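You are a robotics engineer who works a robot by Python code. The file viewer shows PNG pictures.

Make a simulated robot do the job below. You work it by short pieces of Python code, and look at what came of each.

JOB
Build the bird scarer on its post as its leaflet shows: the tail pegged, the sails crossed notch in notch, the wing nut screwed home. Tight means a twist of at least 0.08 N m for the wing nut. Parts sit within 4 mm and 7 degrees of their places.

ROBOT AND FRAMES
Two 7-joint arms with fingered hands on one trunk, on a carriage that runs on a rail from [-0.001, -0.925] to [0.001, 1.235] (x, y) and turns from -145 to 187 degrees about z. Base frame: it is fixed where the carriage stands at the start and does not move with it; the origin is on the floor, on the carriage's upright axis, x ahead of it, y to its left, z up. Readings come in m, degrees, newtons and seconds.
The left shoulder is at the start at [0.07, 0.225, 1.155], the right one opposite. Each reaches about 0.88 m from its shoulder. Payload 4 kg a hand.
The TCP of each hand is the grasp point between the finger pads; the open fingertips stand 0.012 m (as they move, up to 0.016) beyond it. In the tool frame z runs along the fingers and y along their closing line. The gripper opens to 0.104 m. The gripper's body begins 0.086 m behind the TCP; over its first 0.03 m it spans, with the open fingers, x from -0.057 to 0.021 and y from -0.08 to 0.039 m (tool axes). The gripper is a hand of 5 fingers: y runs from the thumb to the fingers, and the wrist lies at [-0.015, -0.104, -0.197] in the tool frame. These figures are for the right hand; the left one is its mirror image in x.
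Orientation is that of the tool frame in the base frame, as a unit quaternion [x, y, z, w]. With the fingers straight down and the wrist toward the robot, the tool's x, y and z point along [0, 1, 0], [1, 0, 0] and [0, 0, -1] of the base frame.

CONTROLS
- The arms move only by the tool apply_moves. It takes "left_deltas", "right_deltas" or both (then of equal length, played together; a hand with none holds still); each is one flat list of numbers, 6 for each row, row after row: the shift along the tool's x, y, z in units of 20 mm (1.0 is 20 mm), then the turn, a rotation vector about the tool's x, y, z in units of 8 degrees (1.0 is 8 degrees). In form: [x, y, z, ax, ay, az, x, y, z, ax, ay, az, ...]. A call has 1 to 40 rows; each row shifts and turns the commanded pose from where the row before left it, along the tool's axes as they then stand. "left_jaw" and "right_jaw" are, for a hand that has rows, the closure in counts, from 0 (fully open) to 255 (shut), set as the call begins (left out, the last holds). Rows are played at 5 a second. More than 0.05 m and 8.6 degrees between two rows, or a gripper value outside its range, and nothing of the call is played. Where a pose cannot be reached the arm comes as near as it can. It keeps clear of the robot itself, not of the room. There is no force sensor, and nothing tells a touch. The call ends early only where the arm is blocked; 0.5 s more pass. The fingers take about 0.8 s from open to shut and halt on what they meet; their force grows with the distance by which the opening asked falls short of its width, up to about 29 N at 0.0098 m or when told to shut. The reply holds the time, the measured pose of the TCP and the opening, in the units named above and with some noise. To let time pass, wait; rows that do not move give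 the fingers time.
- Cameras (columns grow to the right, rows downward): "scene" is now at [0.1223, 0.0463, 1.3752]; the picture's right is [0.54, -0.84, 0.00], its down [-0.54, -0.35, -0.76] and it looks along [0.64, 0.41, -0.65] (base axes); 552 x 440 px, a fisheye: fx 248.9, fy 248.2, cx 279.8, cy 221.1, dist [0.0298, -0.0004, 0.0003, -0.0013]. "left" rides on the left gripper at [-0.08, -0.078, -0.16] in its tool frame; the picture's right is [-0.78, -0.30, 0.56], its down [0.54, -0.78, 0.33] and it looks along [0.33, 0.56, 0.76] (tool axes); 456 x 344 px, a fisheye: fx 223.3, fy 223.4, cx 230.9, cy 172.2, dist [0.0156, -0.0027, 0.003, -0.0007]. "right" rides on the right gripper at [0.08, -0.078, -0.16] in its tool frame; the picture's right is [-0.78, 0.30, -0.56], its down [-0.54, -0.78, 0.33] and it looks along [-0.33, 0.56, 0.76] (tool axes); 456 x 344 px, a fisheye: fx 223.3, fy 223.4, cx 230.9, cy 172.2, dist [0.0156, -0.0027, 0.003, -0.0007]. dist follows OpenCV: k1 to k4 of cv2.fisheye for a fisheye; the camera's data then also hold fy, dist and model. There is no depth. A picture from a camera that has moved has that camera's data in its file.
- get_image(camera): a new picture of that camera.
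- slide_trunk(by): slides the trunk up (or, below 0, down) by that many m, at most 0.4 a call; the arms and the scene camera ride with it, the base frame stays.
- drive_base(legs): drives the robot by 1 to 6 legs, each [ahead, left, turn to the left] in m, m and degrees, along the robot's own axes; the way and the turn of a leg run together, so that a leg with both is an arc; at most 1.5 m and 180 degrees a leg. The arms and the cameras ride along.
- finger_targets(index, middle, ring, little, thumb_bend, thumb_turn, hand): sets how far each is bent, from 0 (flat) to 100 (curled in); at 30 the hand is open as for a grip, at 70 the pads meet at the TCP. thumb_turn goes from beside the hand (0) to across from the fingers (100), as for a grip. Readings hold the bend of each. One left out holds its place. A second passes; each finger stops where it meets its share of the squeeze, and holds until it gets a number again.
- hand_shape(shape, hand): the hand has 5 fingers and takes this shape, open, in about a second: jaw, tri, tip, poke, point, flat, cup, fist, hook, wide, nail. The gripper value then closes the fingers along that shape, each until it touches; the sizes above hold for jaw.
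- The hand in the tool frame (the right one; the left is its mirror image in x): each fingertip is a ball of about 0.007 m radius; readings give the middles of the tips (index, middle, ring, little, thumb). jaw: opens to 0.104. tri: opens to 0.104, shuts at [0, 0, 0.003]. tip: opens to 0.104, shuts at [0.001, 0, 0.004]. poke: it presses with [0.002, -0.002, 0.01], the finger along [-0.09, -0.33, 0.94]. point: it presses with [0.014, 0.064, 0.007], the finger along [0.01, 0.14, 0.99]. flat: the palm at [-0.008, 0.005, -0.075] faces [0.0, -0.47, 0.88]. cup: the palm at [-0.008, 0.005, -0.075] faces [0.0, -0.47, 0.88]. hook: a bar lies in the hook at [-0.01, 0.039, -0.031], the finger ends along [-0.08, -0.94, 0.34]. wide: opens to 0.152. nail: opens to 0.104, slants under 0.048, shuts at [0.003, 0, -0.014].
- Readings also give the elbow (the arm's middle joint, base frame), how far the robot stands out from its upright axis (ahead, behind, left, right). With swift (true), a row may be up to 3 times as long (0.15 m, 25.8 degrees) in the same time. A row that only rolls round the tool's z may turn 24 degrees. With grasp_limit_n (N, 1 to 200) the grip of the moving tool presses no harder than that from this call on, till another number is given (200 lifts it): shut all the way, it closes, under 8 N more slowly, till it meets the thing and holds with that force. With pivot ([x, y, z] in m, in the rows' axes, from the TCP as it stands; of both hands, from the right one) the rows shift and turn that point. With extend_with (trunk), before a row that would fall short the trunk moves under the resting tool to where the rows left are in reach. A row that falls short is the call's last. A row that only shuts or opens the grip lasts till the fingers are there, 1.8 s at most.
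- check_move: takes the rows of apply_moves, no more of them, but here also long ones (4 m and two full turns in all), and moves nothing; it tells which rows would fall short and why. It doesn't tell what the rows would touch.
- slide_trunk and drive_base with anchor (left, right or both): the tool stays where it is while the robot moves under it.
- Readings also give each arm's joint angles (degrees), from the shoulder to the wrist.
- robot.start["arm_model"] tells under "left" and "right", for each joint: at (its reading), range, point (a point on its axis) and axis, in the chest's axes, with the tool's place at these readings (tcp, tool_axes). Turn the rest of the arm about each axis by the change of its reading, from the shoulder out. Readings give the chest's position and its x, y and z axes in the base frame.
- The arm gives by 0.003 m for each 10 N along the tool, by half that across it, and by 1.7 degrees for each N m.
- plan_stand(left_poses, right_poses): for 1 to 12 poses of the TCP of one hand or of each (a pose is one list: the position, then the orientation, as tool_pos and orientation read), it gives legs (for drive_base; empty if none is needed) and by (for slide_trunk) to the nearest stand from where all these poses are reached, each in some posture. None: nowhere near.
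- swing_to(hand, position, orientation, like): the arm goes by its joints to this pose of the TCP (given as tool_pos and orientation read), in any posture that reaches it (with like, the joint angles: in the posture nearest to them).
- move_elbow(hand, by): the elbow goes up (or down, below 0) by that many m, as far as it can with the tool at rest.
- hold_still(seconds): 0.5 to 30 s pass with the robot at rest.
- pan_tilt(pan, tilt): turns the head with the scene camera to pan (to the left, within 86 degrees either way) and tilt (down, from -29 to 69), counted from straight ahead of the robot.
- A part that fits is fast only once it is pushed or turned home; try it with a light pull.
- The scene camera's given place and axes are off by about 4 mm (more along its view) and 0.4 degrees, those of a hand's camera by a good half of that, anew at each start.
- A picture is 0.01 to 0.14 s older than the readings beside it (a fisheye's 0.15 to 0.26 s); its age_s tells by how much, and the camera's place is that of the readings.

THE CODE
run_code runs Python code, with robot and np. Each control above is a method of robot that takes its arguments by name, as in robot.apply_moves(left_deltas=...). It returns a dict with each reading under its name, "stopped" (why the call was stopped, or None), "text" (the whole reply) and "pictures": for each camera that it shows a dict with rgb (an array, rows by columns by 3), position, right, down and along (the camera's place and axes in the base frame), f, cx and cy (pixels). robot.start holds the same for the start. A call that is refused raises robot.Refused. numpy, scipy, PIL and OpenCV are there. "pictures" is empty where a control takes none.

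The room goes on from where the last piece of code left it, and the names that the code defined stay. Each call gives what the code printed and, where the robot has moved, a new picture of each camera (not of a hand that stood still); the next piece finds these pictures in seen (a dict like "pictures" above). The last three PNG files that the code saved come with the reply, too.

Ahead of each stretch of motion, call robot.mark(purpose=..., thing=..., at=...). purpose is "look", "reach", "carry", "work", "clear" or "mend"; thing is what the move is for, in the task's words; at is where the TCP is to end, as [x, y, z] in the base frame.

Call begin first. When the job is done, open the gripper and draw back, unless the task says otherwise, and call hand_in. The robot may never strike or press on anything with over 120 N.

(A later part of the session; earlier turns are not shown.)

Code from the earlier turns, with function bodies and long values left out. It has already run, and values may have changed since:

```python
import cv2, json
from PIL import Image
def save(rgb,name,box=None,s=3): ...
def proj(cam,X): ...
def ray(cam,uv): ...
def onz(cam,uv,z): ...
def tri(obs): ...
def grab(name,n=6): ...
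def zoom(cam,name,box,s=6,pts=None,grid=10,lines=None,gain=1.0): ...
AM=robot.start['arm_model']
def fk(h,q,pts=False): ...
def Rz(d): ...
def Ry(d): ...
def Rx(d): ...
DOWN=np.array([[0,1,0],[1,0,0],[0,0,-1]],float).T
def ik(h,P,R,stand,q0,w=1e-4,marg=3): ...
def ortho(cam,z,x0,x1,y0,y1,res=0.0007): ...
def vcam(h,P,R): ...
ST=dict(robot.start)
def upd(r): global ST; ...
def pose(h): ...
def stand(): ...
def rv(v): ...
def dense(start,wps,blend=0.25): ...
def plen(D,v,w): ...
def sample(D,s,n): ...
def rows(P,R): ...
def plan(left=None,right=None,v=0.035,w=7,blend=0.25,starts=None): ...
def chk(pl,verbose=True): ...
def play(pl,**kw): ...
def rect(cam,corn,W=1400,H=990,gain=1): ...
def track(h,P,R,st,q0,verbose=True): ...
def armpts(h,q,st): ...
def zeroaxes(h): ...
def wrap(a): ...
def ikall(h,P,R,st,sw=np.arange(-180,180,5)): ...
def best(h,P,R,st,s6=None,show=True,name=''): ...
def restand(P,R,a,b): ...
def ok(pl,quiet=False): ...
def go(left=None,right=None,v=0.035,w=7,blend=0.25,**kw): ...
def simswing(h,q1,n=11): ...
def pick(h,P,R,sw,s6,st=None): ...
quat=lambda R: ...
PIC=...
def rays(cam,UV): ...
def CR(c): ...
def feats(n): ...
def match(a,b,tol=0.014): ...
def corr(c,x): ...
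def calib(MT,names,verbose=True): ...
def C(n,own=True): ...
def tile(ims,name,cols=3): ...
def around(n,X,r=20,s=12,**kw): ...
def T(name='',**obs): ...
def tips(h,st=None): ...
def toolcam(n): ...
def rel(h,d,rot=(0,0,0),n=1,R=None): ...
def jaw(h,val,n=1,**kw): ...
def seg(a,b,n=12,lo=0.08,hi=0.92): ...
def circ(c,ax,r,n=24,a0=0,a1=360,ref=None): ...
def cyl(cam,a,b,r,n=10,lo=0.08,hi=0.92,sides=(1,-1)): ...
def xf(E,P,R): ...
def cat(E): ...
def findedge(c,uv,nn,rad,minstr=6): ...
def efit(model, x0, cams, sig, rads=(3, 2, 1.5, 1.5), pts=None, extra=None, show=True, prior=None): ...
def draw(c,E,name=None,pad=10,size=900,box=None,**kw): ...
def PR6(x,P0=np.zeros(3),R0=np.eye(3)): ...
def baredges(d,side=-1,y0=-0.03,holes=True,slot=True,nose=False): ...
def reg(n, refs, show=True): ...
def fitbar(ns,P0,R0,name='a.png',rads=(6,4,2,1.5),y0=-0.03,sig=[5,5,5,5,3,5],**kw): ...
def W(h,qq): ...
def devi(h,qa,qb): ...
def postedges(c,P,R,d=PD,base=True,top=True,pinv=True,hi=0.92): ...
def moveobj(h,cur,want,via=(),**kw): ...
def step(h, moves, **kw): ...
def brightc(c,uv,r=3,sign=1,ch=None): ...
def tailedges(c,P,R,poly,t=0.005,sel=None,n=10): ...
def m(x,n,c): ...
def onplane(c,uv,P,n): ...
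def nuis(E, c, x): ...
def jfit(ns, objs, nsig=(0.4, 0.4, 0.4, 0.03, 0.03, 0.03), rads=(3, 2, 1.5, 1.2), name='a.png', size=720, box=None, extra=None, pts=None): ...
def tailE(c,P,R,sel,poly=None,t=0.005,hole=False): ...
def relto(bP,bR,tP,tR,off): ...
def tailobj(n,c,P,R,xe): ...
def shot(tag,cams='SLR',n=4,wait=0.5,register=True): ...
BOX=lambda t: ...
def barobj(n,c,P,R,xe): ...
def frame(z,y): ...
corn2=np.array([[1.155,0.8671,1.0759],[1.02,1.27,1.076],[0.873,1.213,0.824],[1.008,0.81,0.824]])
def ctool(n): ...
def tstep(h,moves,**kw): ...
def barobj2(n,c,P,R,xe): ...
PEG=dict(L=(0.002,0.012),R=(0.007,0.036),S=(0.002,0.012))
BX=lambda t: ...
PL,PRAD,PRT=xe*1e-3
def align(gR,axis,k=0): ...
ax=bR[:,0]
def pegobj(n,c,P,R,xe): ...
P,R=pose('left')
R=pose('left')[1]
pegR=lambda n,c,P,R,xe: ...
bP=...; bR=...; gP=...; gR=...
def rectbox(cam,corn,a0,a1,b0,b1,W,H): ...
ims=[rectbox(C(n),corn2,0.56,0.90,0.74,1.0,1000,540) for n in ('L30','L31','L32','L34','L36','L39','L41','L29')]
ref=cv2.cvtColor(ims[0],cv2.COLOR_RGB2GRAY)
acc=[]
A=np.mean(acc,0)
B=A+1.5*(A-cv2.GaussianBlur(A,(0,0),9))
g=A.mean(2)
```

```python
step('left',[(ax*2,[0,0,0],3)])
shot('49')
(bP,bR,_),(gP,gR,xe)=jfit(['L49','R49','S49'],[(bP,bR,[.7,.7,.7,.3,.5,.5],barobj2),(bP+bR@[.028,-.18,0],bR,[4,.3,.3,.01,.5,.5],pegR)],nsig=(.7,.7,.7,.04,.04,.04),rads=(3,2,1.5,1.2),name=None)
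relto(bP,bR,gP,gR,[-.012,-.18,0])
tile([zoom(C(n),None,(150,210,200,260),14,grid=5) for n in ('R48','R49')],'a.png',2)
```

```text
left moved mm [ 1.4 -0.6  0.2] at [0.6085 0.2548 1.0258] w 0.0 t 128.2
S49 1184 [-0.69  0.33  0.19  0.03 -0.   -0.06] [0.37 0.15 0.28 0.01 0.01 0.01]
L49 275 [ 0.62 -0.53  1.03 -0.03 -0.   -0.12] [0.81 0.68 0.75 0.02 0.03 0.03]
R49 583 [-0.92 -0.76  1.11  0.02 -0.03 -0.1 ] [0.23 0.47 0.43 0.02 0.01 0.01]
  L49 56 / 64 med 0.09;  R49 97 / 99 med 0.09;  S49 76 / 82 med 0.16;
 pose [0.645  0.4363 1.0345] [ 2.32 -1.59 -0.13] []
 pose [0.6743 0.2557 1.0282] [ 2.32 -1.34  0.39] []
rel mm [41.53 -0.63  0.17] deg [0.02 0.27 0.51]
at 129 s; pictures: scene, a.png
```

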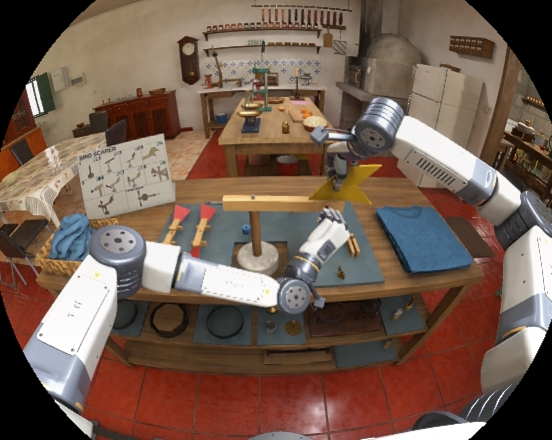

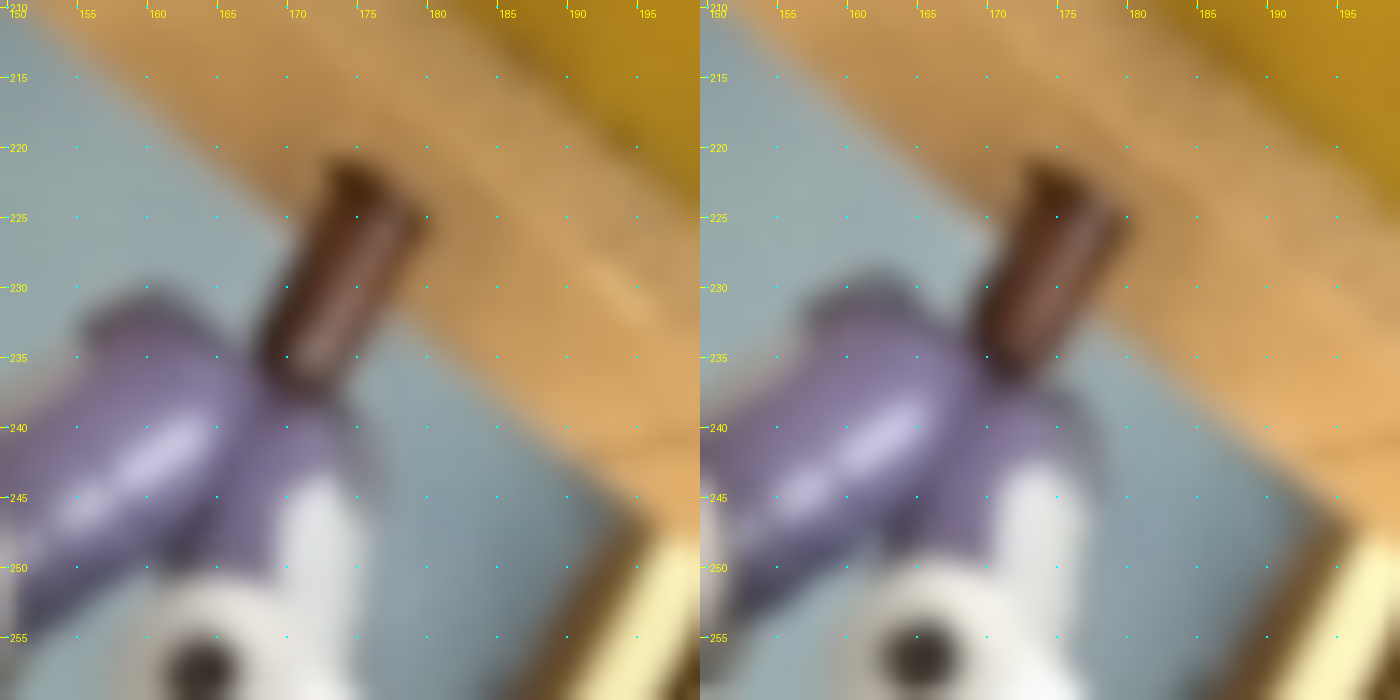

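```python
tile([around(n,[0.75,0.675,0.862],r=r,s=360/r,gain=.9) for n,r in (('L2',62),('L3',80),('R1',60),('S1',50))],'a.png',2)
tile([around(n,[0.75,0.66,0.862],r=r,s=360/r,gain=.9) for n,r in (('L29',50),('L30',45),('L1',50),('S29',45))],'b.png',2)
tile([around(n,[0.577,0.20,0.838],r=18,s=13,grid=5) for n in ('R17','R19','R21','L10','L13','L47')]+[around(n,[0.775,0.479,0.84],r=18,s=13,grid=5) for n in ('L6','L30','R17')],'c.png',3)
```

```text
at 129 s; pictures: a.png, b.png, c.png
```

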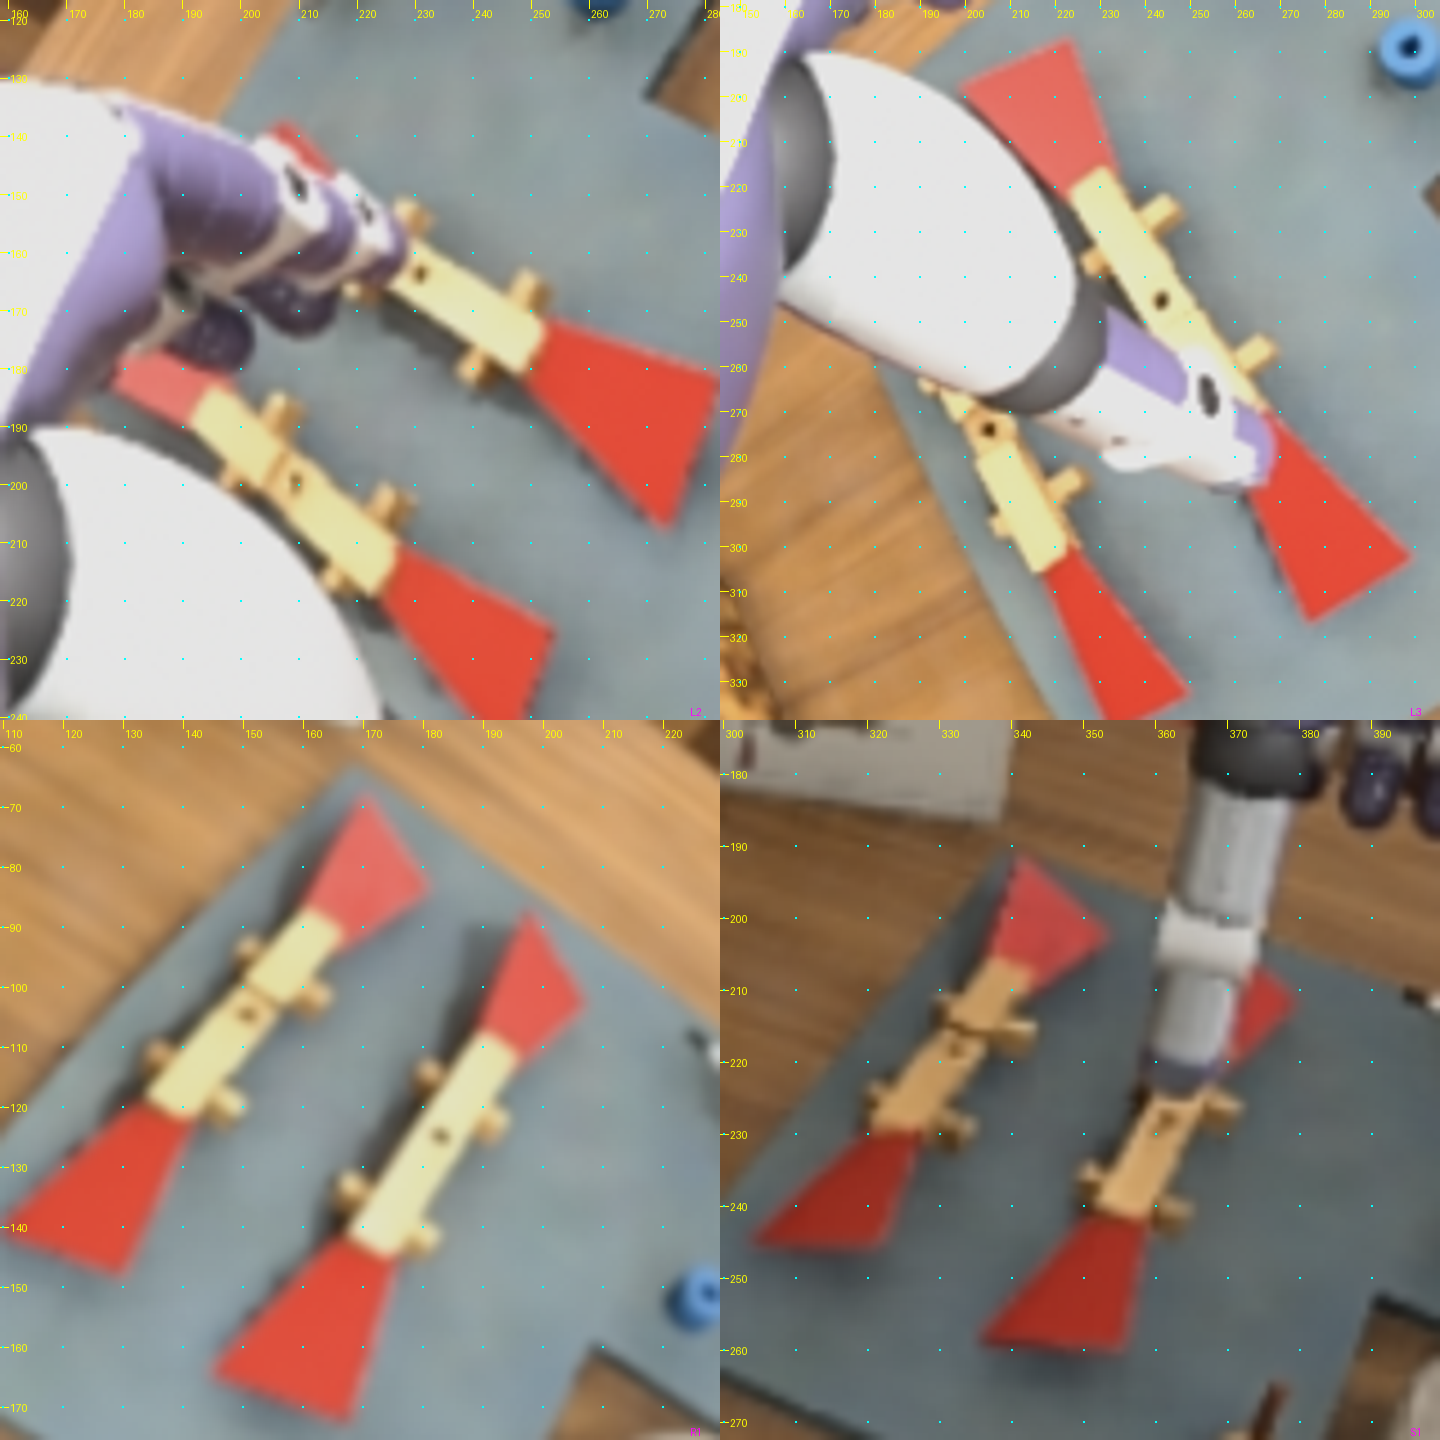

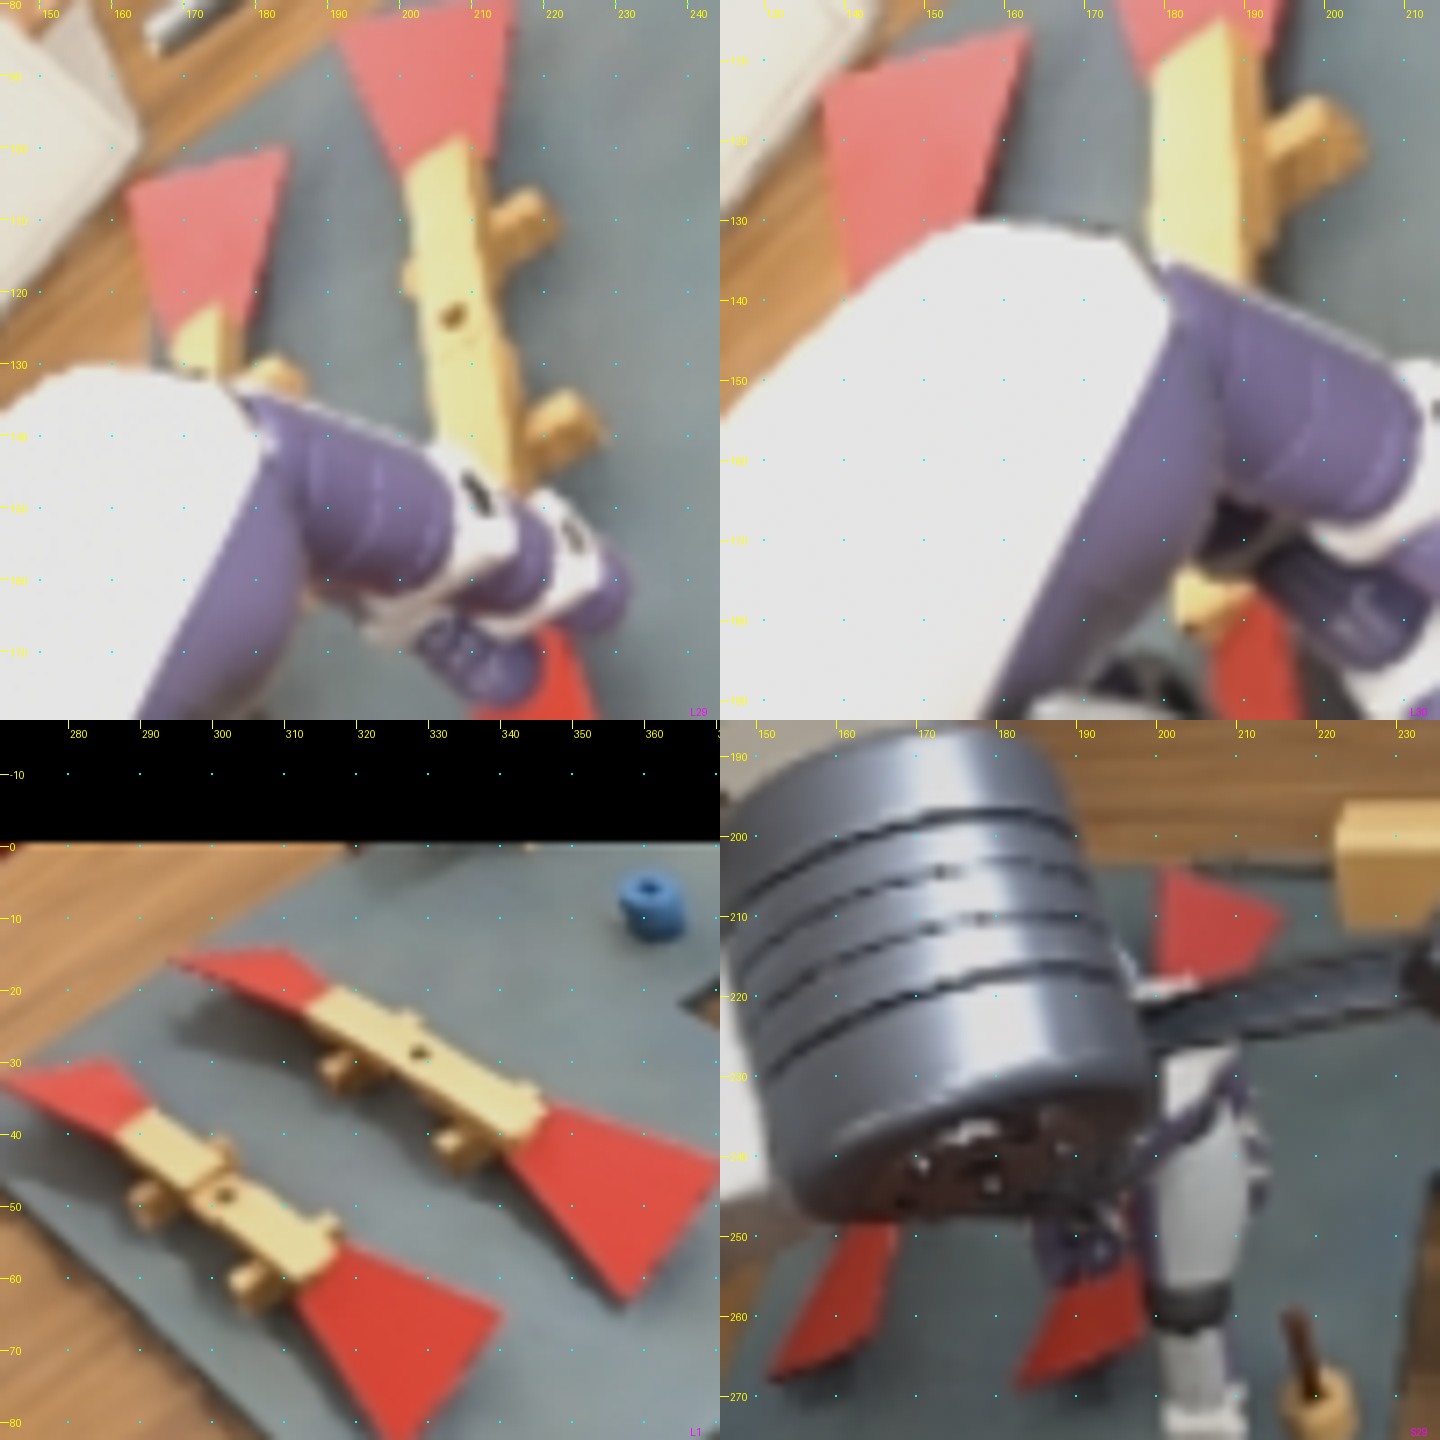

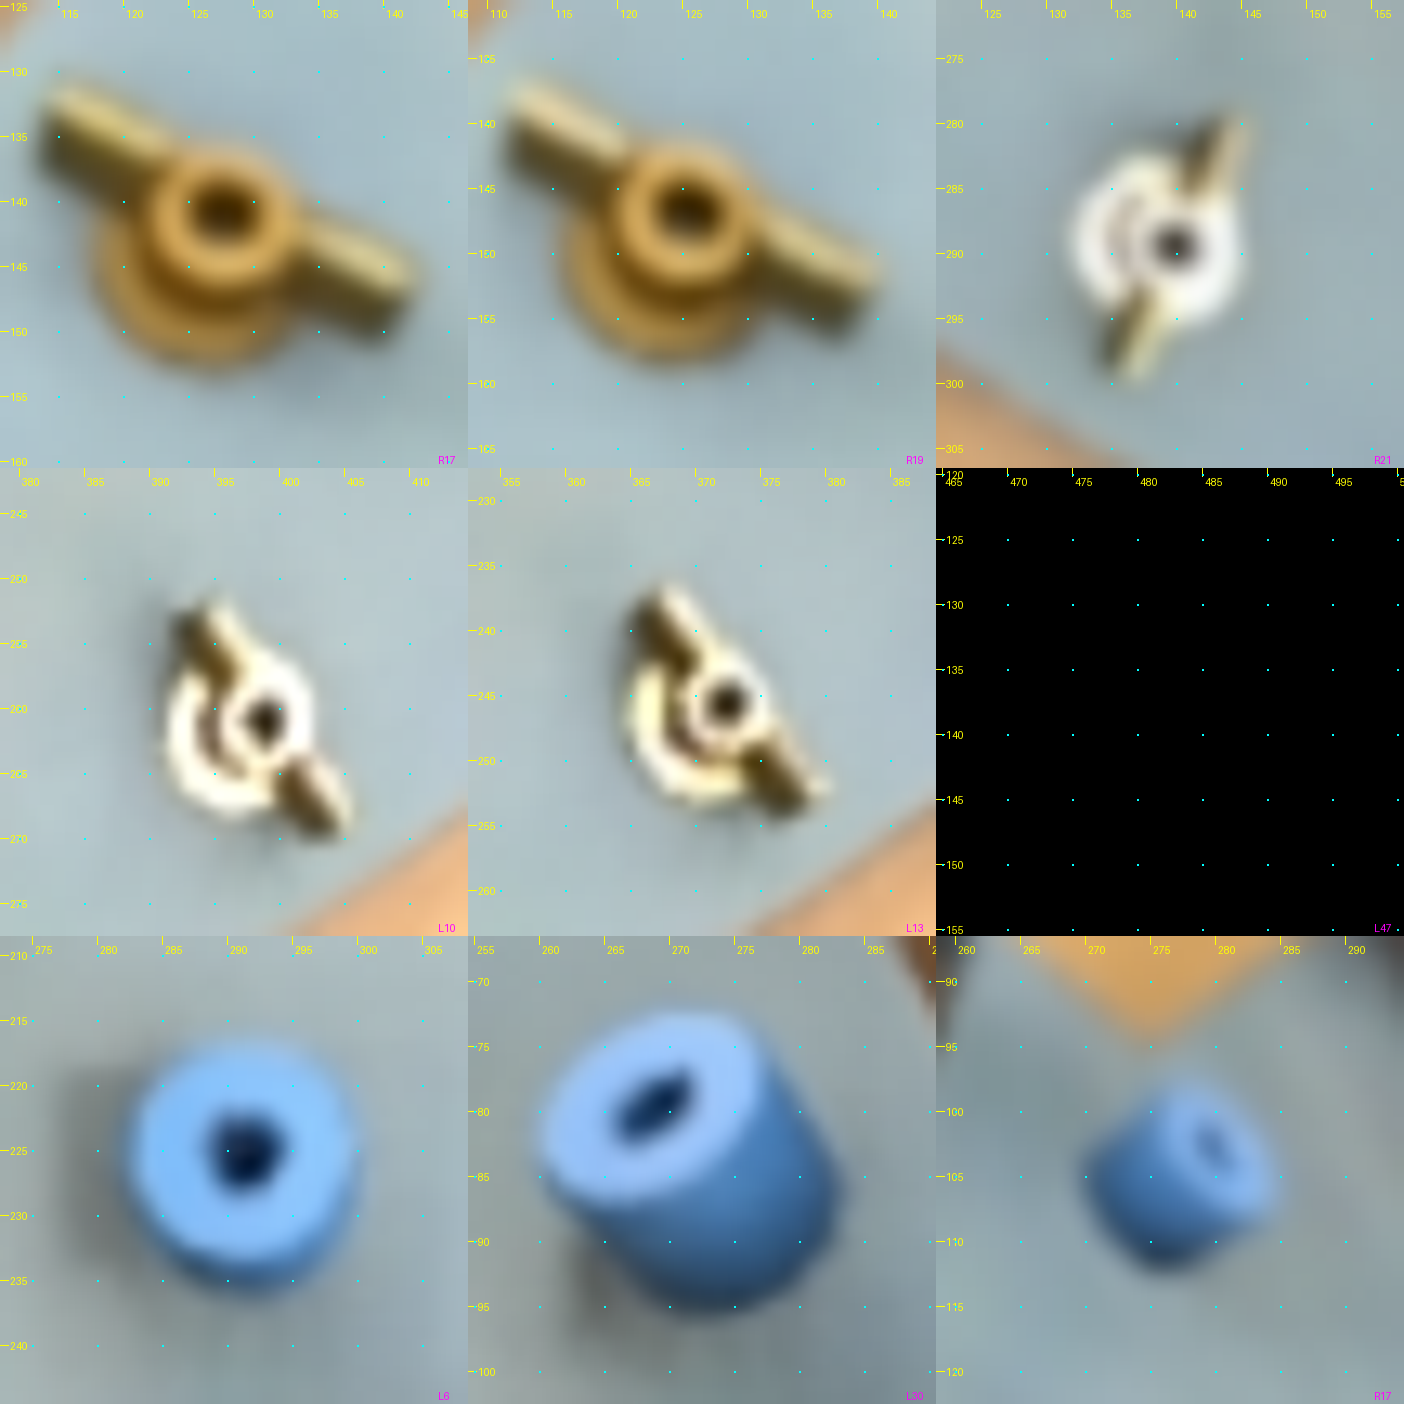

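```python
hB=T('sail B hole',L2=(231,163.6),L3=(243.5,245.2),R1=(183,124.8),S1=(361.5,227.8),L29=(207.5,123.3),L1=(328.7,28.7))
hA=T('sail A hole',L2=(209.3,199.5),L3=(205.3,273.7),R1=(150.7,104.5),S1=(332.2,218.2),L1=(301.7,48.5))
T('B hub far R',L3=(230.5,215.3),R1=(196.3,110.5),L29=(208.8,98),L1=(317.3,19.3),L30=(187.8,104.3))
T('B hub far L',L3=(223,220),R1=(190.2,107),L29=(200.5,103),L1=(312.8,22),L30=(178,112.5))
T('B hub near R',L2=(252.7,172.3),R1=(174,145.3),S1=(358,242),L1=(346.8,36.7))
T('B hub near L',L2=(249.3,181.3),R1=(167.3,141.3),S1=(351.3,240.7),L1=(342.3,40.7))
T('B near tip L',L2=(273,208),L3=(276.3,317),R1=(144.3,163.7),S1=(335.3,258.5),L1=(357.5,63.8))
T('B near tip R',L3=(299,302),R1=(167.7,173),S1=(355.7,260.5),L1=(370.7,44))
T('B far tip L',L3=(198,198),R1=(197.5,87),L1=(293,15.7),L29=(190,82))
T('B far tip R',L3=(223,186.7),R1=(207.5,102.3),L1=(310,14),S1=(379.7,211.5))
T('A near tip R',L2=(254,225),L3=(250,332.5),R1=(129.5,148.3),S1=(322,246),L1=(340.5,65))
T('A far tip R',R1=(181.5,83),S1=(353.5,202),L29=(184.7,99.7),L30=(163.5,105.8),L1=(285.5,29.5))
T('A far tip L',R1=(170.3,67.3),S1=(341,191),L29=(162,105.3),L30=(136.7,113))
T('B rest far R top',L2=(229.3,153),L3=(243.5,224),R1=(191.7,122.5),L29=(215.5,108),L30=(197,116.5))
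T('B rest near R top',L2=(249,165),L3=(265.3,255.7),R1=(180,141.7),L29=(221.3,136.2))
T('B rest far L top',L3=(228,237),R1=(181,114.7),L1=(317,29.7))
T('B rest near L top',L2=(240,180),R1=(167.7,133.7),L1=(333,40.5))
nh=T('nut hole',R17=(127.7,140.8),R19=(125.3,146.7),R21=(140,289.3),L10=(398.8,261),L13=(372.4,245.5))
T('wing 1',R17=(114,131.6),R19=(111.5,137),R21=(136,299.5),L10=(405.3,268.5),L13=(380.5,252.5))
T('wing 2',R17=(142.3,145.7),R19=(140,151.7),R21=(144.8,279.5),L10=(394.5,251.7),L13=(367.5,236.5))
bt=T('bead top',L6=(291.2,225.2),L30=(268.8,79.6),R17=(279.8,102.7),L3=(298.7,188.7),L1=(360.7,5.7))
```

```text
sail B hole [0.7536 0.6311 0.8574] [[-0.2, 0.0], [-0.2, 0.2], [0.0, 0.2], [0.7, 0.1], [-0.0, 0.1], [0.0, 0.3]]
sail A hole [0.7539 0.7358 0.8508] [[-0.0, 0.2], [-0.2, 0.2], [0.3, 0.1], [0.5, 0.0], [-0.0, 0.3]]
B hub far R [0.8244 0.6204 0.8572] [[-0.5, -0.3], [-0.0, 0.8], [-0.5, -0.1], [0.2, 0.1], [0.2, 0.0]]
B hub far L [0.822  0.6413 0.8591] [[-0.5, 1.8], [0.2, 0.3], [0.1, 0.0], [-0.1, 0.4], [0.5, -1.5]]
B hub near R [0.683  0.6215 0.8583] [[0.1, 0.7], [0.7, -0.0], [0.2, -0.1], [-0.0, 0.1]]
B hub near L [0.6792 0.6419 0.858 ] [[-0.3, 0.1], [0.1, 0.6], [0.3, -0.4], [-0.1, 0.3]]
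B near tip L [0.6038 0.6602 0.8362] [[0.1, 0.0], [-0.3, 0.2], [0.4, 0.3], [0.1, 0.3], [-0.5, -0.1]]
B near tip R [0.6046 0.603  0.8645] [[0.1, 0.0], [0.3, -0.5], [-0.0, -0.7], [0.7, 0.8]]
B far tip L [0.9043 0.6596 0.8687] [[-0.4, -0.4], [0.5, -0.4], [0.5, -0.3], [0.2, 1.1]]
B far tip R [0.9039 0.603  0.8383] [[-0.1, 0.2], [0.1, 0.3], [-0.3, 0.1], [0.3, -0.0]]
A near tip R [0.6038 0.7086 0.8647] [[0.2, -0.1], [-0.2, 0.2], [0.8, -0.1], [-0.4, -0.2], [0.1, 0.5]]
A far tip R [0.9074 0.7093 0.8361] [[-0.2, 0.3], [0.4, 0.1], [-0.2, -0.0], [-0.1, -0.2], [-0.0, 0.4]]
A far tip L [0.9065 0.7665 0.8661] [[0.1, -0.1], [0.2, -0.1], [-0.3, 0.2], [0.3, 0.1]]
B rest far R top [0.7929 0.6109 0.8464] [[-1.4, -0.7], [-0.3, 0.9], [1.3, -0.6], [0.8, -0.1], [0.4, 1.0]]
B rest near R top [0.7137 0.6106 0.845 ] [[0.1, 0.2], [-0.6, 0.5], [1.2, -0.3], [0.5, 0.4]]
B rest far L top [0.7909 0.6513 0.848 ] [[0.3, 0.2], [0.5, -0.7], [0.2, 0.5]]
B rest near L top [0.7088 0.6521 0.8491] [[-0.1, 0.4], [0.5, -0.4], [0.5, 0.2]]
nut hole [0.5749 0.1994 0.8421] [[-0.2, 0.1], [0.6, 0.0], [-0.1, 0.6], [-0.0, -0.1], [0.1, 0.2]]
wing 1 [0.5541 0.1964 0.8485] [[-0.1, -0.2], [1.1, 0.5], [0.6, 0.8], [0.5, 0.7], [-0.4, 0.5]]
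wing 2 [0.5952 0.202  0.8482] [[0.2, 0.3], [0.5, -0.1], [0.1, 0.8], [-0.1, 0.3], [0.1, 0.2]]
bead top [0.7746 0.479  0.8522] [[0.1, -0.3], [0.2, 0.1], [0.5, -0.2], [0.1, 0.4], [-0.1, 0.2]]
at 129 s; pictures: none, as the robot has not moved
```

```python
PV=np.array([0.645,0.435,1.035]);Z=np.array([0,0,1.])
def un(psi): return np.array([-np.sin(np.radians(psi)),np.cos(np.radians(psi)),0]),np.array([np.cos(np.radians(psi)),np.sin(np.radians(psi)),0])
SW=np.arange(10,121,10)
def marg(h,P,R,st,s6=-1):
    o=[a for a in ikall(h,P,R,st,SW) if a[2][5]*s6>0 and a[2][1]<85]
    return max([a[0] for a in o],default=-1)
def RM(psi,roll):
    u,n=un(psi);return frame(-u,rv(-u*roll)@Z)   # roll 0: fingers on top
def rollrange(h,psi,st,d=0.13):
    u,n=un(psi);ok_=[]
    for r in range(-180,180,15):
        o=[a for a in ikall(h,PV+u*d,RM(psi,r),st,SW) if a[2][1]<85 and a[0]>6 and a[2][5]<-8]
        ok_.append(int(round(max(o,key=lambda a:a[0])[2][6])) if o else None)
    return ok_
RS=Rz(-90)@DOWN
for st in [(0.50,-22,1.155),(0.55,-25,1.155),(0.60,-25,1.155),(0.55,-32,1.155),(0.62,-32,1.155)]:
    print(st,'bead',round(marg('left',[0.775,0.479,0.845],Rz(-70)@DOWN,st)),'A',round(marg('left',[0.783,0.736,0.857],RS,st)),'B',round(marg('left',[0.783,0.631,0.857],RS,st)),'Aup',round(marg('left',[0.76,0.74,0.92],RS,st)),'nut',round(marg('right',[0.575,0.2,0.843],Rz(98)@DOWN,st)))
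    for psi in (30,45,60,78):
        u,n=un(psi)
        print('   psi',psi,'L roll0/-90/90',[round(min(marg('left',PV+u*d+RM(psi,r)[:,0]*0.029,RM(psi,r),st) for d in (0.1,0.16))) for r in (0,-90,90)],np.round(RM(psi,-90)[:,0],1))
for psi,st in [(78,(0.55,-25,1.155)),(78,(0.55,-25,1.3)),(100,(0.55,-25,1.155)),(100,(0.55,-25,1.3)),(45,(0.9,-25,1.155)),(45,(0.9,-25,1.3)),(45,(1.05,-35,1.3)),(60,(0.85,-25,1.3))]:
    print('R',psi,st,rollrange('right',psi,st))
for psi,st in [(45,(0.55,-25,1.155)),(45,(0.55,-25,1.3))]: print('L',psi,st,rollrange('left',psi,st))
```

```text
(0.5, -22, 1.155) bead 44 A -1 B 15 Aup 28 nut 20
   psi 30 L roll0/-90/90 [34, 7, 29] [ 0.  0. -1.]
   psi 45 L roll0/-90/90 [22, 1, 18] [ 0.  0. -1.]
   psi 60 L roll0/-90/90 [12, 4, 2] [-0. -0. -1.]
   psi 78 L roll0/-90/90 [11, 15, -1] [ 0.  0. -1.]
(0.55, -25, 1.155) bead 45 A 17 B 28 Aup 34 nut -1
   psi 30 L roll0/-90/90 [32, 6, 31] [ 0.  0. -1.]
   psi 45 L roll0/-90/90 [20, 2, 15] [ 0.  0. -1.]
   psi 60 L roll0/-90/90 [13, 9, -1] [-0. -0. -1.]
   psi 78 L roll0/-90/90 [14, 12, -1] [ 0.  0. -1.]
(0.6, -25, 1.155) bead 37 A 25 B 27 Aup 38 nut -1
   psi 30 L roll0/-90/90 [32, 8, 33] [ 0.  0. -1.]
   psi 45 L roll0/-90/90 [21, 7, 14] [ 0.  0. -1.]
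   psi 60 L roll0/-90/90 [16, 16, 2] [-0. -0. -1.]
   psi 78 L roll0/-90/90 [20, 10, -1] [ 0.  0. -1.]
(0.55, -32, 1.155) bead 55 A 32 B 41 Aup 35 nut -1
   psi 30 L roll0/-90/90 [31, 3, 31] [ 0.  0. -1.]
   psi 45 L roll0/-90/90 [17, -1, 11] [ 0.  0. -1.]
   psi 60 L roll0/-90/90 [9, 4, -1] [-0. -0. -1.]
   psi 78 L roll0/-90/90 [11, 10, -1] [ 0.  0. -1.]
(0.62, -32, 1.155) bead 47 A 40 B 41 Aup 40 nut -1
   psi 30 L roll0/-90/90 [30, 5, 28] [ 0.  0. -1.]
   psi 45 L roll0/-90/90 [18, 5, 10] [ 0.  0. -1.]
   psi 60 L roll0/-90/90 [13, 14, -1] [-0. -0. -1.]
   psi 78 L roll0/-90/90 [19, 8, -1] [ 0.  0. -1.]
R 78 (0.55, -25, 1.155) [-77, -73, -85, -91, -89, -88, -76, -58, -27, 33, 65, 81, 93, 103, 114, 124, 134, 143, None, None, None, None, -94, -89]
R 78 (0.55, -25, 1.3) [-92, -89, -69, -75, -72, -70, -26, 25, 56, 74, 89, 102, 113, 125, 136, 147, 157, 165, None, None, -164, -153, -143, -126]
R 100 (0.55, -25, 1.155) [-135, -142, -142, -134, -128, -124, -121, -119, -121, 109, 118, 123, 122, 124, 128, 136, 139, 146, 148, 150, -118, -108, -114, -128]
R 100 (0.55, -25, 1.3) [-133, -137, -133, -132, -134, -130, 78, 95, 105, 117, 124, 131, 138, 145, 152, 158, 162, 164, -163, -160, -149, -148, -113, -140]
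R 45 (0.9, -25, 1.155) [-72, -59, -60, -96, -94, -83, -68, -48, -1, 34, 61, 79, 92, 103, 115, 126, 136, 146, 156, 164, None, -104, -92, -80]
R 45 (0.9, -25, 1.3) [-69, -56, -59, -80, -66, -48, -20, 23, 53, 72, 87, 101, 114, 126, 138, 149, 160, None, None, None, -159, -96, -83, -76]
R 45 (1.05, -35, 1.3) [-98, -80, -66, -59, -37, -2, 37, 66, 86, 100, 112, 124, 136, 147, 157, None, None, -156, -152, -141, -130, -119, -113, -108]
R 60 (0.85, -25, 1.3) [-74, -123, -115, -118, -113, -111, -89, 40, 74, 88, 100, 111, 122, 132, 141, 150, 158, 164, None, None, -106, -94, -89, -86]
L 45 (0.55, -25, 1.155) [None, None, None, None, None, None, None, 123, 123, 131, 153, 149, -114, -113, -115, -119, -123, -127, -132, -138, -144, -151, -159, None]
L 45 (0.55, -25, 1.3) [-158, 160, 157, 155, 155, -149, -159, -165, None, -165, 164, 156, 149, 142, 135, 129, 123, 116, 108, 99, 80, -149, -152, -157]
at 129 s; pictures: none, as the robot has not moved
```

```python
import inspect, dis
names=['proj','ray','onz','onplane','tri','T','grab','zoom','around','tile','draw','rect','C','reg','shot','ctool','seg','circ','cyl','xf','efit','PR6','jfit','baredges','barobj','barobj2','tailobj','pegobj','postedges','relto','moveobj','align','frame','rv','Rx','upd','pose','stand','plan','ok','play','go','step','tstep','rel','jaw','tips','fk','ikall','best','pick','marg','rollrange','RM','un','restand','simswing','devi','W']
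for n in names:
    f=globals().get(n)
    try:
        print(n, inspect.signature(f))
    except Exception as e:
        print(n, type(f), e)
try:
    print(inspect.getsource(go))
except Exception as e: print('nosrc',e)
print(ST.keys())
print(stand())
```

```text
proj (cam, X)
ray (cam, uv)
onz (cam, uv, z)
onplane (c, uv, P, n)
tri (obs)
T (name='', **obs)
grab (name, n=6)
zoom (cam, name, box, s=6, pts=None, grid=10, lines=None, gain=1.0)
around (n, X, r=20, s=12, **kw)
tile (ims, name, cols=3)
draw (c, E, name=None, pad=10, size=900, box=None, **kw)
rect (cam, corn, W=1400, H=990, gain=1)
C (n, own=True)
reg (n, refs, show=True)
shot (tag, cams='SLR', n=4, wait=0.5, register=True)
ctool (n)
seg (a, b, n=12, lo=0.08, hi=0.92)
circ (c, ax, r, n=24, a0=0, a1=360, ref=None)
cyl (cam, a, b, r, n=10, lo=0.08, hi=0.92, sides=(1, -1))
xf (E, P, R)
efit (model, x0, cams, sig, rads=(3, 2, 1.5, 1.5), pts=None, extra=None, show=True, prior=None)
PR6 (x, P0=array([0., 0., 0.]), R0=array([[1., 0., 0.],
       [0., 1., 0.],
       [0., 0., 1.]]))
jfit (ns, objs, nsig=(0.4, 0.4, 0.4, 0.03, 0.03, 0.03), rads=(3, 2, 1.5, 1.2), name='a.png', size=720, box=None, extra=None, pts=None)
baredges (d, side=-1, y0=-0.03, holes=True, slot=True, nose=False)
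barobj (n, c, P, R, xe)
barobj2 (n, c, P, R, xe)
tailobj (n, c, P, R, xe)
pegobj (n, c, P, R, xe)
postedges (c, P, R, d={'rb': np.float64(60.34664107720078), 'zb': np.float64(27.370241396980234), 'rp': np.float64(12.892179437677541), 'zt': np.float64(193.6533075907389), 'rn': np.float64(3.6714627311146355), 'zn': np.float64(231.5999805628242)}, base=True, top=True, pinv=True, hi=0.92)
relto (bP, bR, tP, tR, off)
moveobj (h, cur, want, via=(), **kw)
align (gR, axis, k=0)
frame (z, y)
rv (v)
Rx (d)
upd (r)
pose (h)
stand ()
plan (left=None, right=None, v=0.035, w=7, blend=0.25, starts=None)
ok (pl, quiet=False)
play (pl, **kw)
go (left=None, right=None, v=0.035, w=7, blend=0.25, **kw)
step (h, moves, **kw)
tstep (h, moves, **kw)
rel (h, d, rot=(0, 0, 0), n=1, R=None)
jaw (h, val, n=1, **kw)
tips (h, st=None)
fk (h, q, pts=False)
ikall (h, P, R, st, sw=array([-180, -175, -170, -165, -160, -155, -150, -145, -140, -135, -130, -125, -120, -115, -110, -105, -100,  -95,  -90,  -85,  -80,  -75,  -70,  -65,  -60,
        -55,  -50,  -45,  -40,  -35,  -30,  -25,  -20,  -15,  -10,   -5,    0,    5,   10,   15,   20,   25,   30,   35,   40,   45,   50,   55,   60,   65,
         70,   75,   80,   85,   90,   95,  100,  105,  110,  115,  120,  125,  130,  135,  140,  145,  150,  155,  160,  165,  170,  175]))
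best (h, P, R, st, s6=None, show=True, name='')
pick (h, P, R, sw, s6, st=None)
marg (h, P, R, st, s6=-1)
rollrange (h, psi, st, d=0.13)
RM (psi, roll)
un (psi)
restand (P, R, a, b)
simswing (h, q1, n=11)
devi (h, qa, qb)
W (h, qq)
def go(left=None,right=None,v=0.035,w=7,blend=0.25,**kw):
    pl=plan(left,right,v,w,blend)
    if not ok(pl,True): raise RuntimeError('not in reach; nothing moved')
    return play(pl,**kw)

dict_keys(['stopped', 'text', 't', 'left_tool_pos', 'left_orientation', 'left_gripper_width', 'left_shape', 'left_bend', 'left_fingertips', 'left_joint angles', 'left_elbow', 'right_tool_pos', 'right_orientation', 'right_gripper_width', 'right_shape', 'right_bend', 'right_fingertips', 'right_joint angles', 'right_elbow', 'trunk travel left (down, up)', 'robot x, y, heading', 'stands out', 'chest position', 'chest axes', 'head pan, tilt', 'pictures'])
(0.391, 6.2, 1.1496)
at 129 s; pictures: none, as the robot has not moved
```

```python
print(list(PIC.keys()))
Image.fromarray(PIC['S49']['rgb'].astype(np.uint8)).resize((1104,880),Image.BICUBIC).save('a.png')
tile([Image.fromarray(PIC[k]['rgb'].astype(np.uint8)).resize((912,688),Image.BICUBIC) for k in ['L49','R49']],'b.png',2)
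for h in ['left','right']:
    m=AM[h];print(h,m['range'],m['at']);print(np.round(m['point'],3));print(m['tcp'])
print(ST['text'])
```

```text
['S0', 'S1', 'S2', 'S3', 'S6', 'L0', 'L1', 'L2', 'L3', 'L4', 'L5', 'L6', 'R0', 'R1', 'R2', 'R3', 'S7', 'L7', 'L8', 'S9', 'L9', 'S10', 'L10', 'R11', 'S12', 'L12', 'R12', 'S13', 'L13', 'R13', 'S14', 'L14', 'R14', 'S15', 'L15', 'R15', 'S16', 'L16', 'R16', 'R17', 'R18', 'S19', 'L19', 'R19', 'S20', 'L20', 'R20', 'S21', 'L21', 'R21', 'S22', 'L22', 'R22', 'S23', 'L23', 'R23', 'S24', 'L24', 'R24', 'S25', 'L25', 'R25', 'S26', 'L26', 'R26', 'S27', 'L27', 'R27', 'S28', 'L28', 'R28', 'S29', 'L29', 'R29', 'L30', 'L31', 'L32', 'S32', 'R32', 'L33', 'S34', 'L34', 'S35', 'L35', 'R35', 'L36', 'L37', 'S38', 'L38', 'R38', 'L39', 'L40', 'S41', 'L41', 'S42', 'L42', 'R42', 'S43', 'L43', 'R43', 'S44', 'L44', 'R44', 'S45', 'L45', 'R45', 'S46', 'L46', 'R46', 'S47', 'L47', 'R47', 'S48', 'L48', 'R48', 'S49', 'L49', 'R49']
left [[-66.0, 170.0], [-23.0, 147.0], [-147.0, 147.0], [2.0, 144.0], [-164.0, 164.0], [-115.0, 115.0], [-172.0, 172.0]] [-21.4, 67.06, 74.79, 125.91, 88.6, -108.41, 14.36]
[[ 0.07   0.155  0.   ]
 [ 0.07   0.225  0.   ]
 [ 0.056  0.319 -0.037]
 [ 0.033  0.546 -0.109]
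 [ 0.093  0.541 -0.024]
 [ 0.211  0.49   0.152]
 [ 0.244  0.49   0.108]]
[0.3158, 0.4746, -0.0456]
right [[-66.0, 170.0], [-23.0, 147.0], [-147.0, 147.0], [2.0, 144.0], [-164.0, 164.0], [-115.0, 115.0], [-172.0, 172.0]] [118.01, 7.41, -78.48, 100.47, -97.0, 101.72, -88.51]
[[ 0.07  -0.155  0.   ]
 [ 0.07  -0.225  0.   ]
 [ 0.159 -0.238  0.048]
 [ 0.368 -0.249  0.163]
 [ 0.371 -0.148  0.188]
 [ 0.34   0.065  0.22 ]
 [ 0.373  0.065  0.176]]
[0.4443, 0.0797, 0.0228]
t: 128.7
left_tool_pos: [0.6085, 0.2547, 1.0258]
left_orientation: [0.661, 0.185, 0.685, 0.243]
left_gripper_width: 0.0
left_shape: tip
left_bend: [70.0, 100.0, 100.0, 100.0, 70.0, 100.0]
left_fingertips: [[-0.0021, 0.0055, 0.0047], [0.0086, -0.002, -0.0593], [0.0251, -0.0046, -0.0659], [0.0361, -0.0063, -0.0698], [0.0009, -0.0038, 0.0031]]
left_joint angles: [83.6, 1.7, -115.2, 90.8, -48.2, -68.2, 69.3]
left_elbow: [0.3833, 0.6474, 1.1011]
right_tool_pos: [0.645, 0.2376, 1.0849]
right_orientation: [0.643, 0.764, 0.027, 0.043]
right_gripper_width: 0.0
right_shape: jaw
right_bend: [70.0, 71.0, 71.0, 72.0, 69.0, 100.0]
right_fingertips: [[0.0062, 0.0057, 0.0045], [-0.0113, 0.0057, 0.0046], [-0.0277, 0.0025, -0.0004], [-0.042, 0.0022, -0.013], [0.0006, -0.0092, 0.0033]]
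right_joint angles: [96.9, 49.5, -78.4, 101.3, 65.1, -78.1, 48.0]
right_elbow: [0.3522, -0.0425, 1.1844]
trunk travel left (down, up): [-0.648, 0.292]
robot x, y, heading: [0.0008, 0.391, 6.2]
stands out: [0.668, 0.29, 1.073, 1.539]
chest position: [0.0006, 0.3902, 1.1496]
chest axes: [[0.9943, 0.1069, 0.0003], [-0.1069, 0.9943, -0.0002], [-0.0003, 0.0001, 1.0]]
head pan, tilt: [-8.0, 38.1]
at 129 s; pictures: a.png, b.png
```

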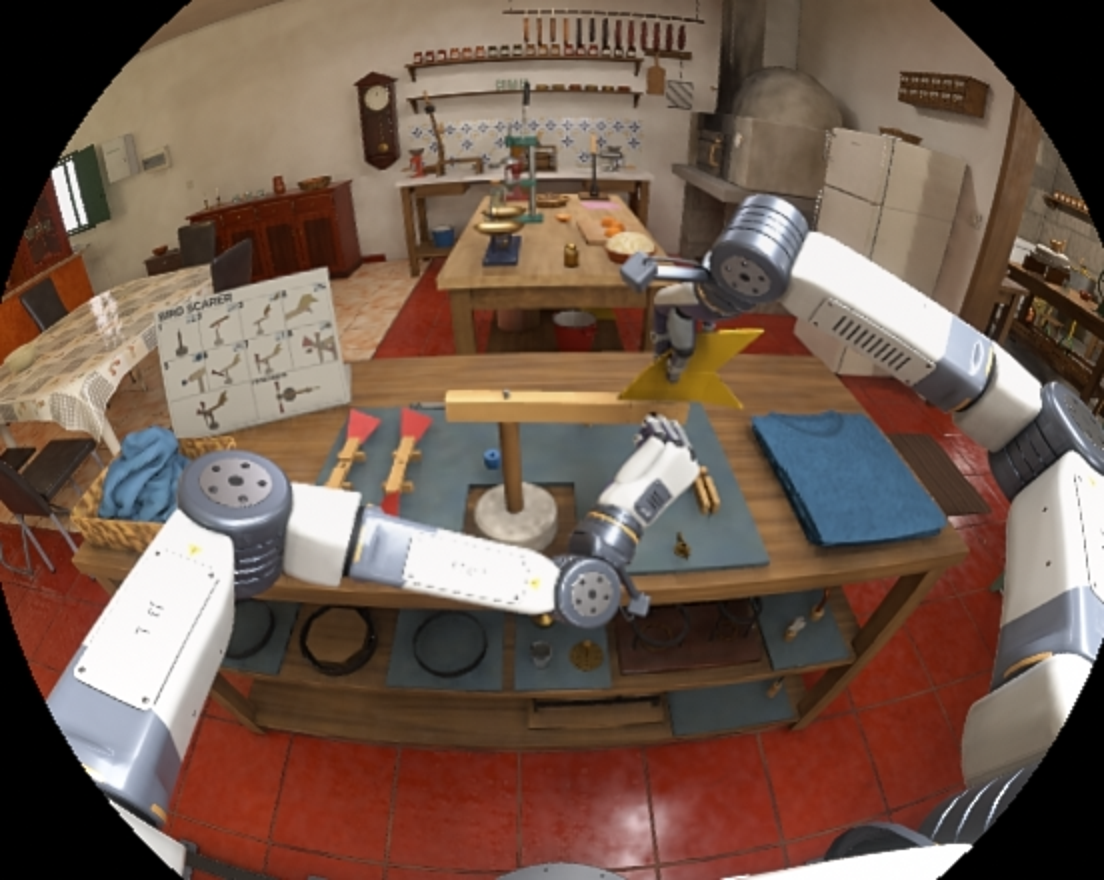

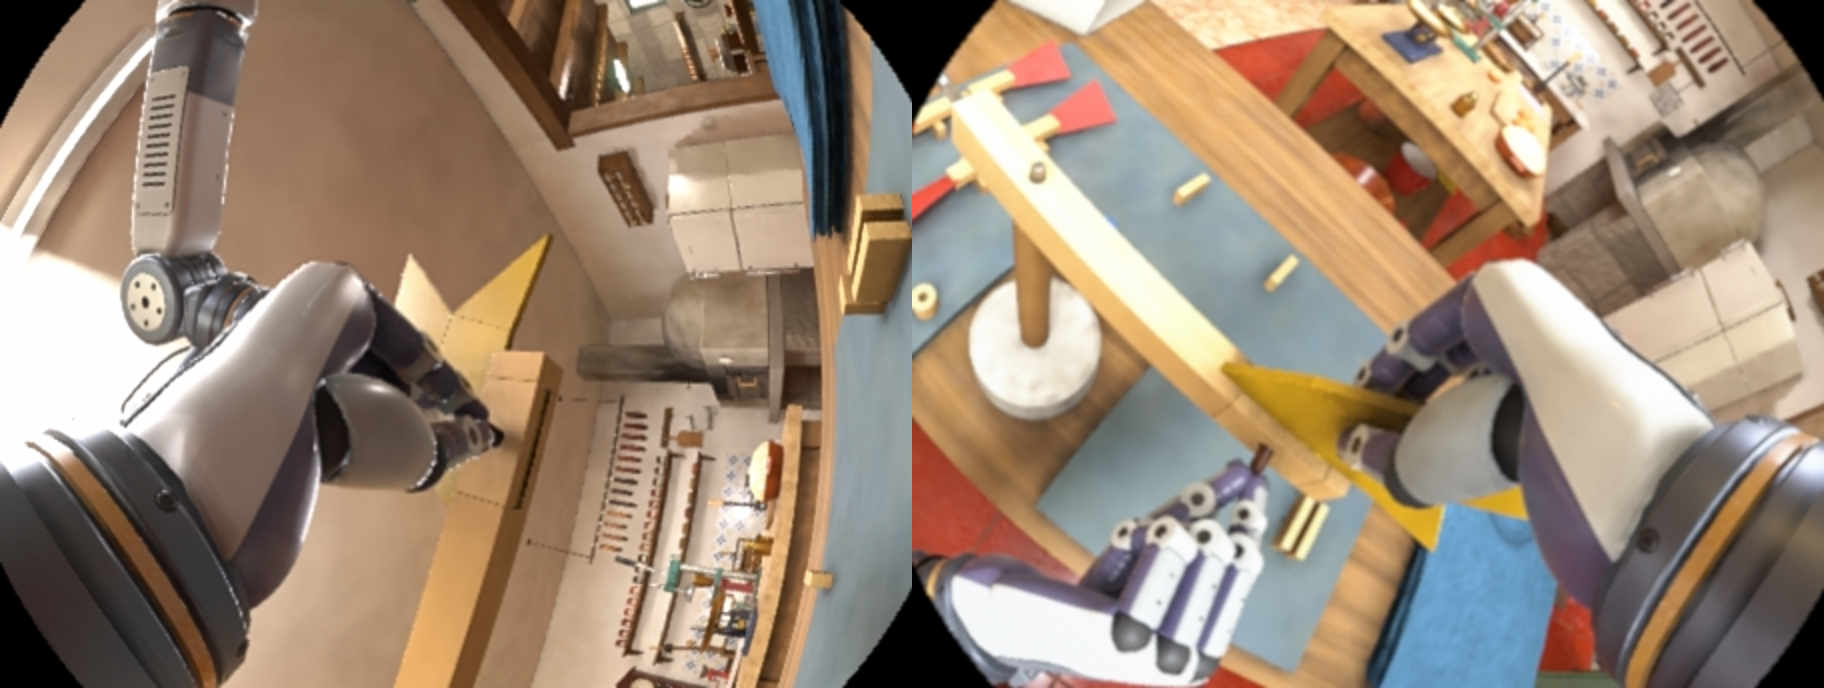

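```python
def bestviews(X,k=6,cams='LRS'):
    L=[]
    for n in PIC:
        if n[0] not in cams: continue
        try: c=C(n)
        except Exception: continue
        d=np.array(X)-c['position'];uv=proj(c,np.array(X))[0]
        if d@c['along']>0 and 15<uv[0]<c['rgb'].shape[1]-15 and 15<uv[1]<c['rgb'].shape[0]-15: L.append((round(np.linalg.norm(d),3),n))
    return sorted(L)[:k]
print(nh,bt,hA,hB)
v=bestviews(nh,60,'LR');print(v)
tile([around(n,nh,r=int(0.035/d*223),s=300/int(0.035/d*223)/1.3,grid=0) for d,n in v[:12]],'a.png',4)
v=bestviews(bt,60,'LR');print(v)
tile([around(n,bt,r=int(0.035/d*223),s=300/int(0.035/d*223)/1.3,grid=0) for d,n in v[:12]],'b.png',4)
```

```text
[0.5749 0.1994 0.8421] [0.7746 0.479  0.8522] [0.7539 0.7358 0.8508] [0.7536 0.6311 0.8574]
[(np.float64(0.261), 'R18'), (np.float64(0.297), 'R17'), (np.float64(0.304), 'R19'), (np.float64(0.406), 'R46'), (np.float64(0.406), 'R47'), (np.float64(0.406), 'R49'), (np.float64(0.407), 'R28'), (np.float64(0.407), 'R29'), (np.float64(0.407), 'R32'), (np.float64(0.407), 'R35'), (np.float64(0.407), 'R38'), (np.float64(0.407), 'R42'), (np.float64(0.407), 'R43'), (np.float64(0.407), 'R44'), (np.float64(0.407), 'R45'), (np.float64(0.407), 'R48'), (np.float64(0.424), 'R27'), (np.float64(0.431), 'R22'), (np.float64(0.432), 'R26'), (np.float64(0.433), 'L16'), (np.float64(0.433), 'L22'), (np.float64(0.433), 'L25'), (np.float64(0.433), 'R25'), (np.float64(0.434), 'L15'), (np.float64(0.434), 'L19'), (np.float64(0.434), 'L20'), (np.float64(0.434), 'L21'), (np.float64(0.434), 'L23'), (np.float64(0.434), 'L24'), (np.float64(0.434), 'L26'), (np.float64(0.434), 'L27'), (np.float64(0.434), 'L28'), (np.float64(0.435), 'R23'), (np.float64(0.436), 'R24'), (np.float64(0.444), 'R21'), (np.float64(0.447), 'R12'), (np.float64(0.447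), 'R13'), (np.float64(0.447), 'R14'), (np.float64(0.447), 'R15'), (np.float64(0.447), 'R16'), (np.float64(0.459), 'L14'), (np.float64(0.473), 'L13'), (np.float64(0.473), 'R20'), (np.float64(0.474), 'L12'), (np.float64(0.475), 'L10'), (np.float64(0.538), 'R0'), (np.float64(0.549), 'R2'), (np.float64(0.577), 'L0'), (np.float64(0.608), 'R3'), (np.float64(0.631), 'L2'), (np.float64(0.686), 'R11'), (np.float64(0.709), 'R1')]
[(np.float64(0.295), 'L36'), (np.float64(0.295), 'L37'), (np.float64(0.295), 'L38'), (np.float64(0.298), 'L39'), (np.float64(0.298), 'L40'), (np.float64(0.31), 'L33'), (np.float64(0.311), 'L31'), (np.float64(0.313), 'L32'), (np.float64(0.313), 'L41'), (np.float64(0.319), 'L30'), (np.float64(0.323), 'L34'), (np.float64(0.323), 'L35'), (np.float64(0.356), 'L6'), (np.float64(0.358), 'L4'), (np.float64(0.42), 'L16'), (np.float64(0.42), 'L19'), (np.float64(0.42), 'L20'), (np.float64(0.42), 'L21'), (np.float64(0.42), 'L25'), (np.float64(0.42), 'L27'), (np.float64(0.42), 'L28'), (np.float64(0.421), 'L15'), (np.float64(0.421), 'L22'), (np.float64(0.421), 'L23'), (np.float64(0.421), 'L24'), (np.float64(0.421), 'L26'), (np.float64(0.432), 'L5'), (np.float64(0.437), 'L29'), (np.float64(0.444), 'L3'), (np.float64(0.446), 'L14'), (np.float64(0.457), 'L10'), (np.float64(0.457), 'L12'), (np.float64(0.459), 'L13'), (np.float64(0.479), 'R44'), (np.float64(0.479), 'R49'), (np.float64(0.48), 'R29'), (np.float64(0.48), 'R32'), (np.float64(0.48), 'R35'), (np.float64(0.48), 'R38'), (np.float64(0.48), 'R42'), (np.float64(0.48), 'R43'), (np.float64(0.48), 'R46'), (np.float64(0.48), 'R47'), (np.float64(0.48), 'R48'), (np.float64(0.481), 'R28'), (np.float64(0.481), 'R45'), (np.float64(0.496), 'R18'), (np.float64(0.496), 'R27'), (np.float64(0.504), 'R22'), (np.float64(0.505), 'R25'),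 (np.float64(0.505), 'R26'), (np.float64(0.508), 'R23'), (np.float64(0.508), 'R24'), (np.float64(0.512), 'R21'), (np.float64(0.514), 'R17'), (np.float64(0.518), 'R19'), (np.float64(0.521), 'R20'), (np.float64(0.582), 'L2'), (np.float64(0.625), 'R2'), (np.float64(0.645), 'R13')]
at 129 s; pictures: a.png, b.png
```

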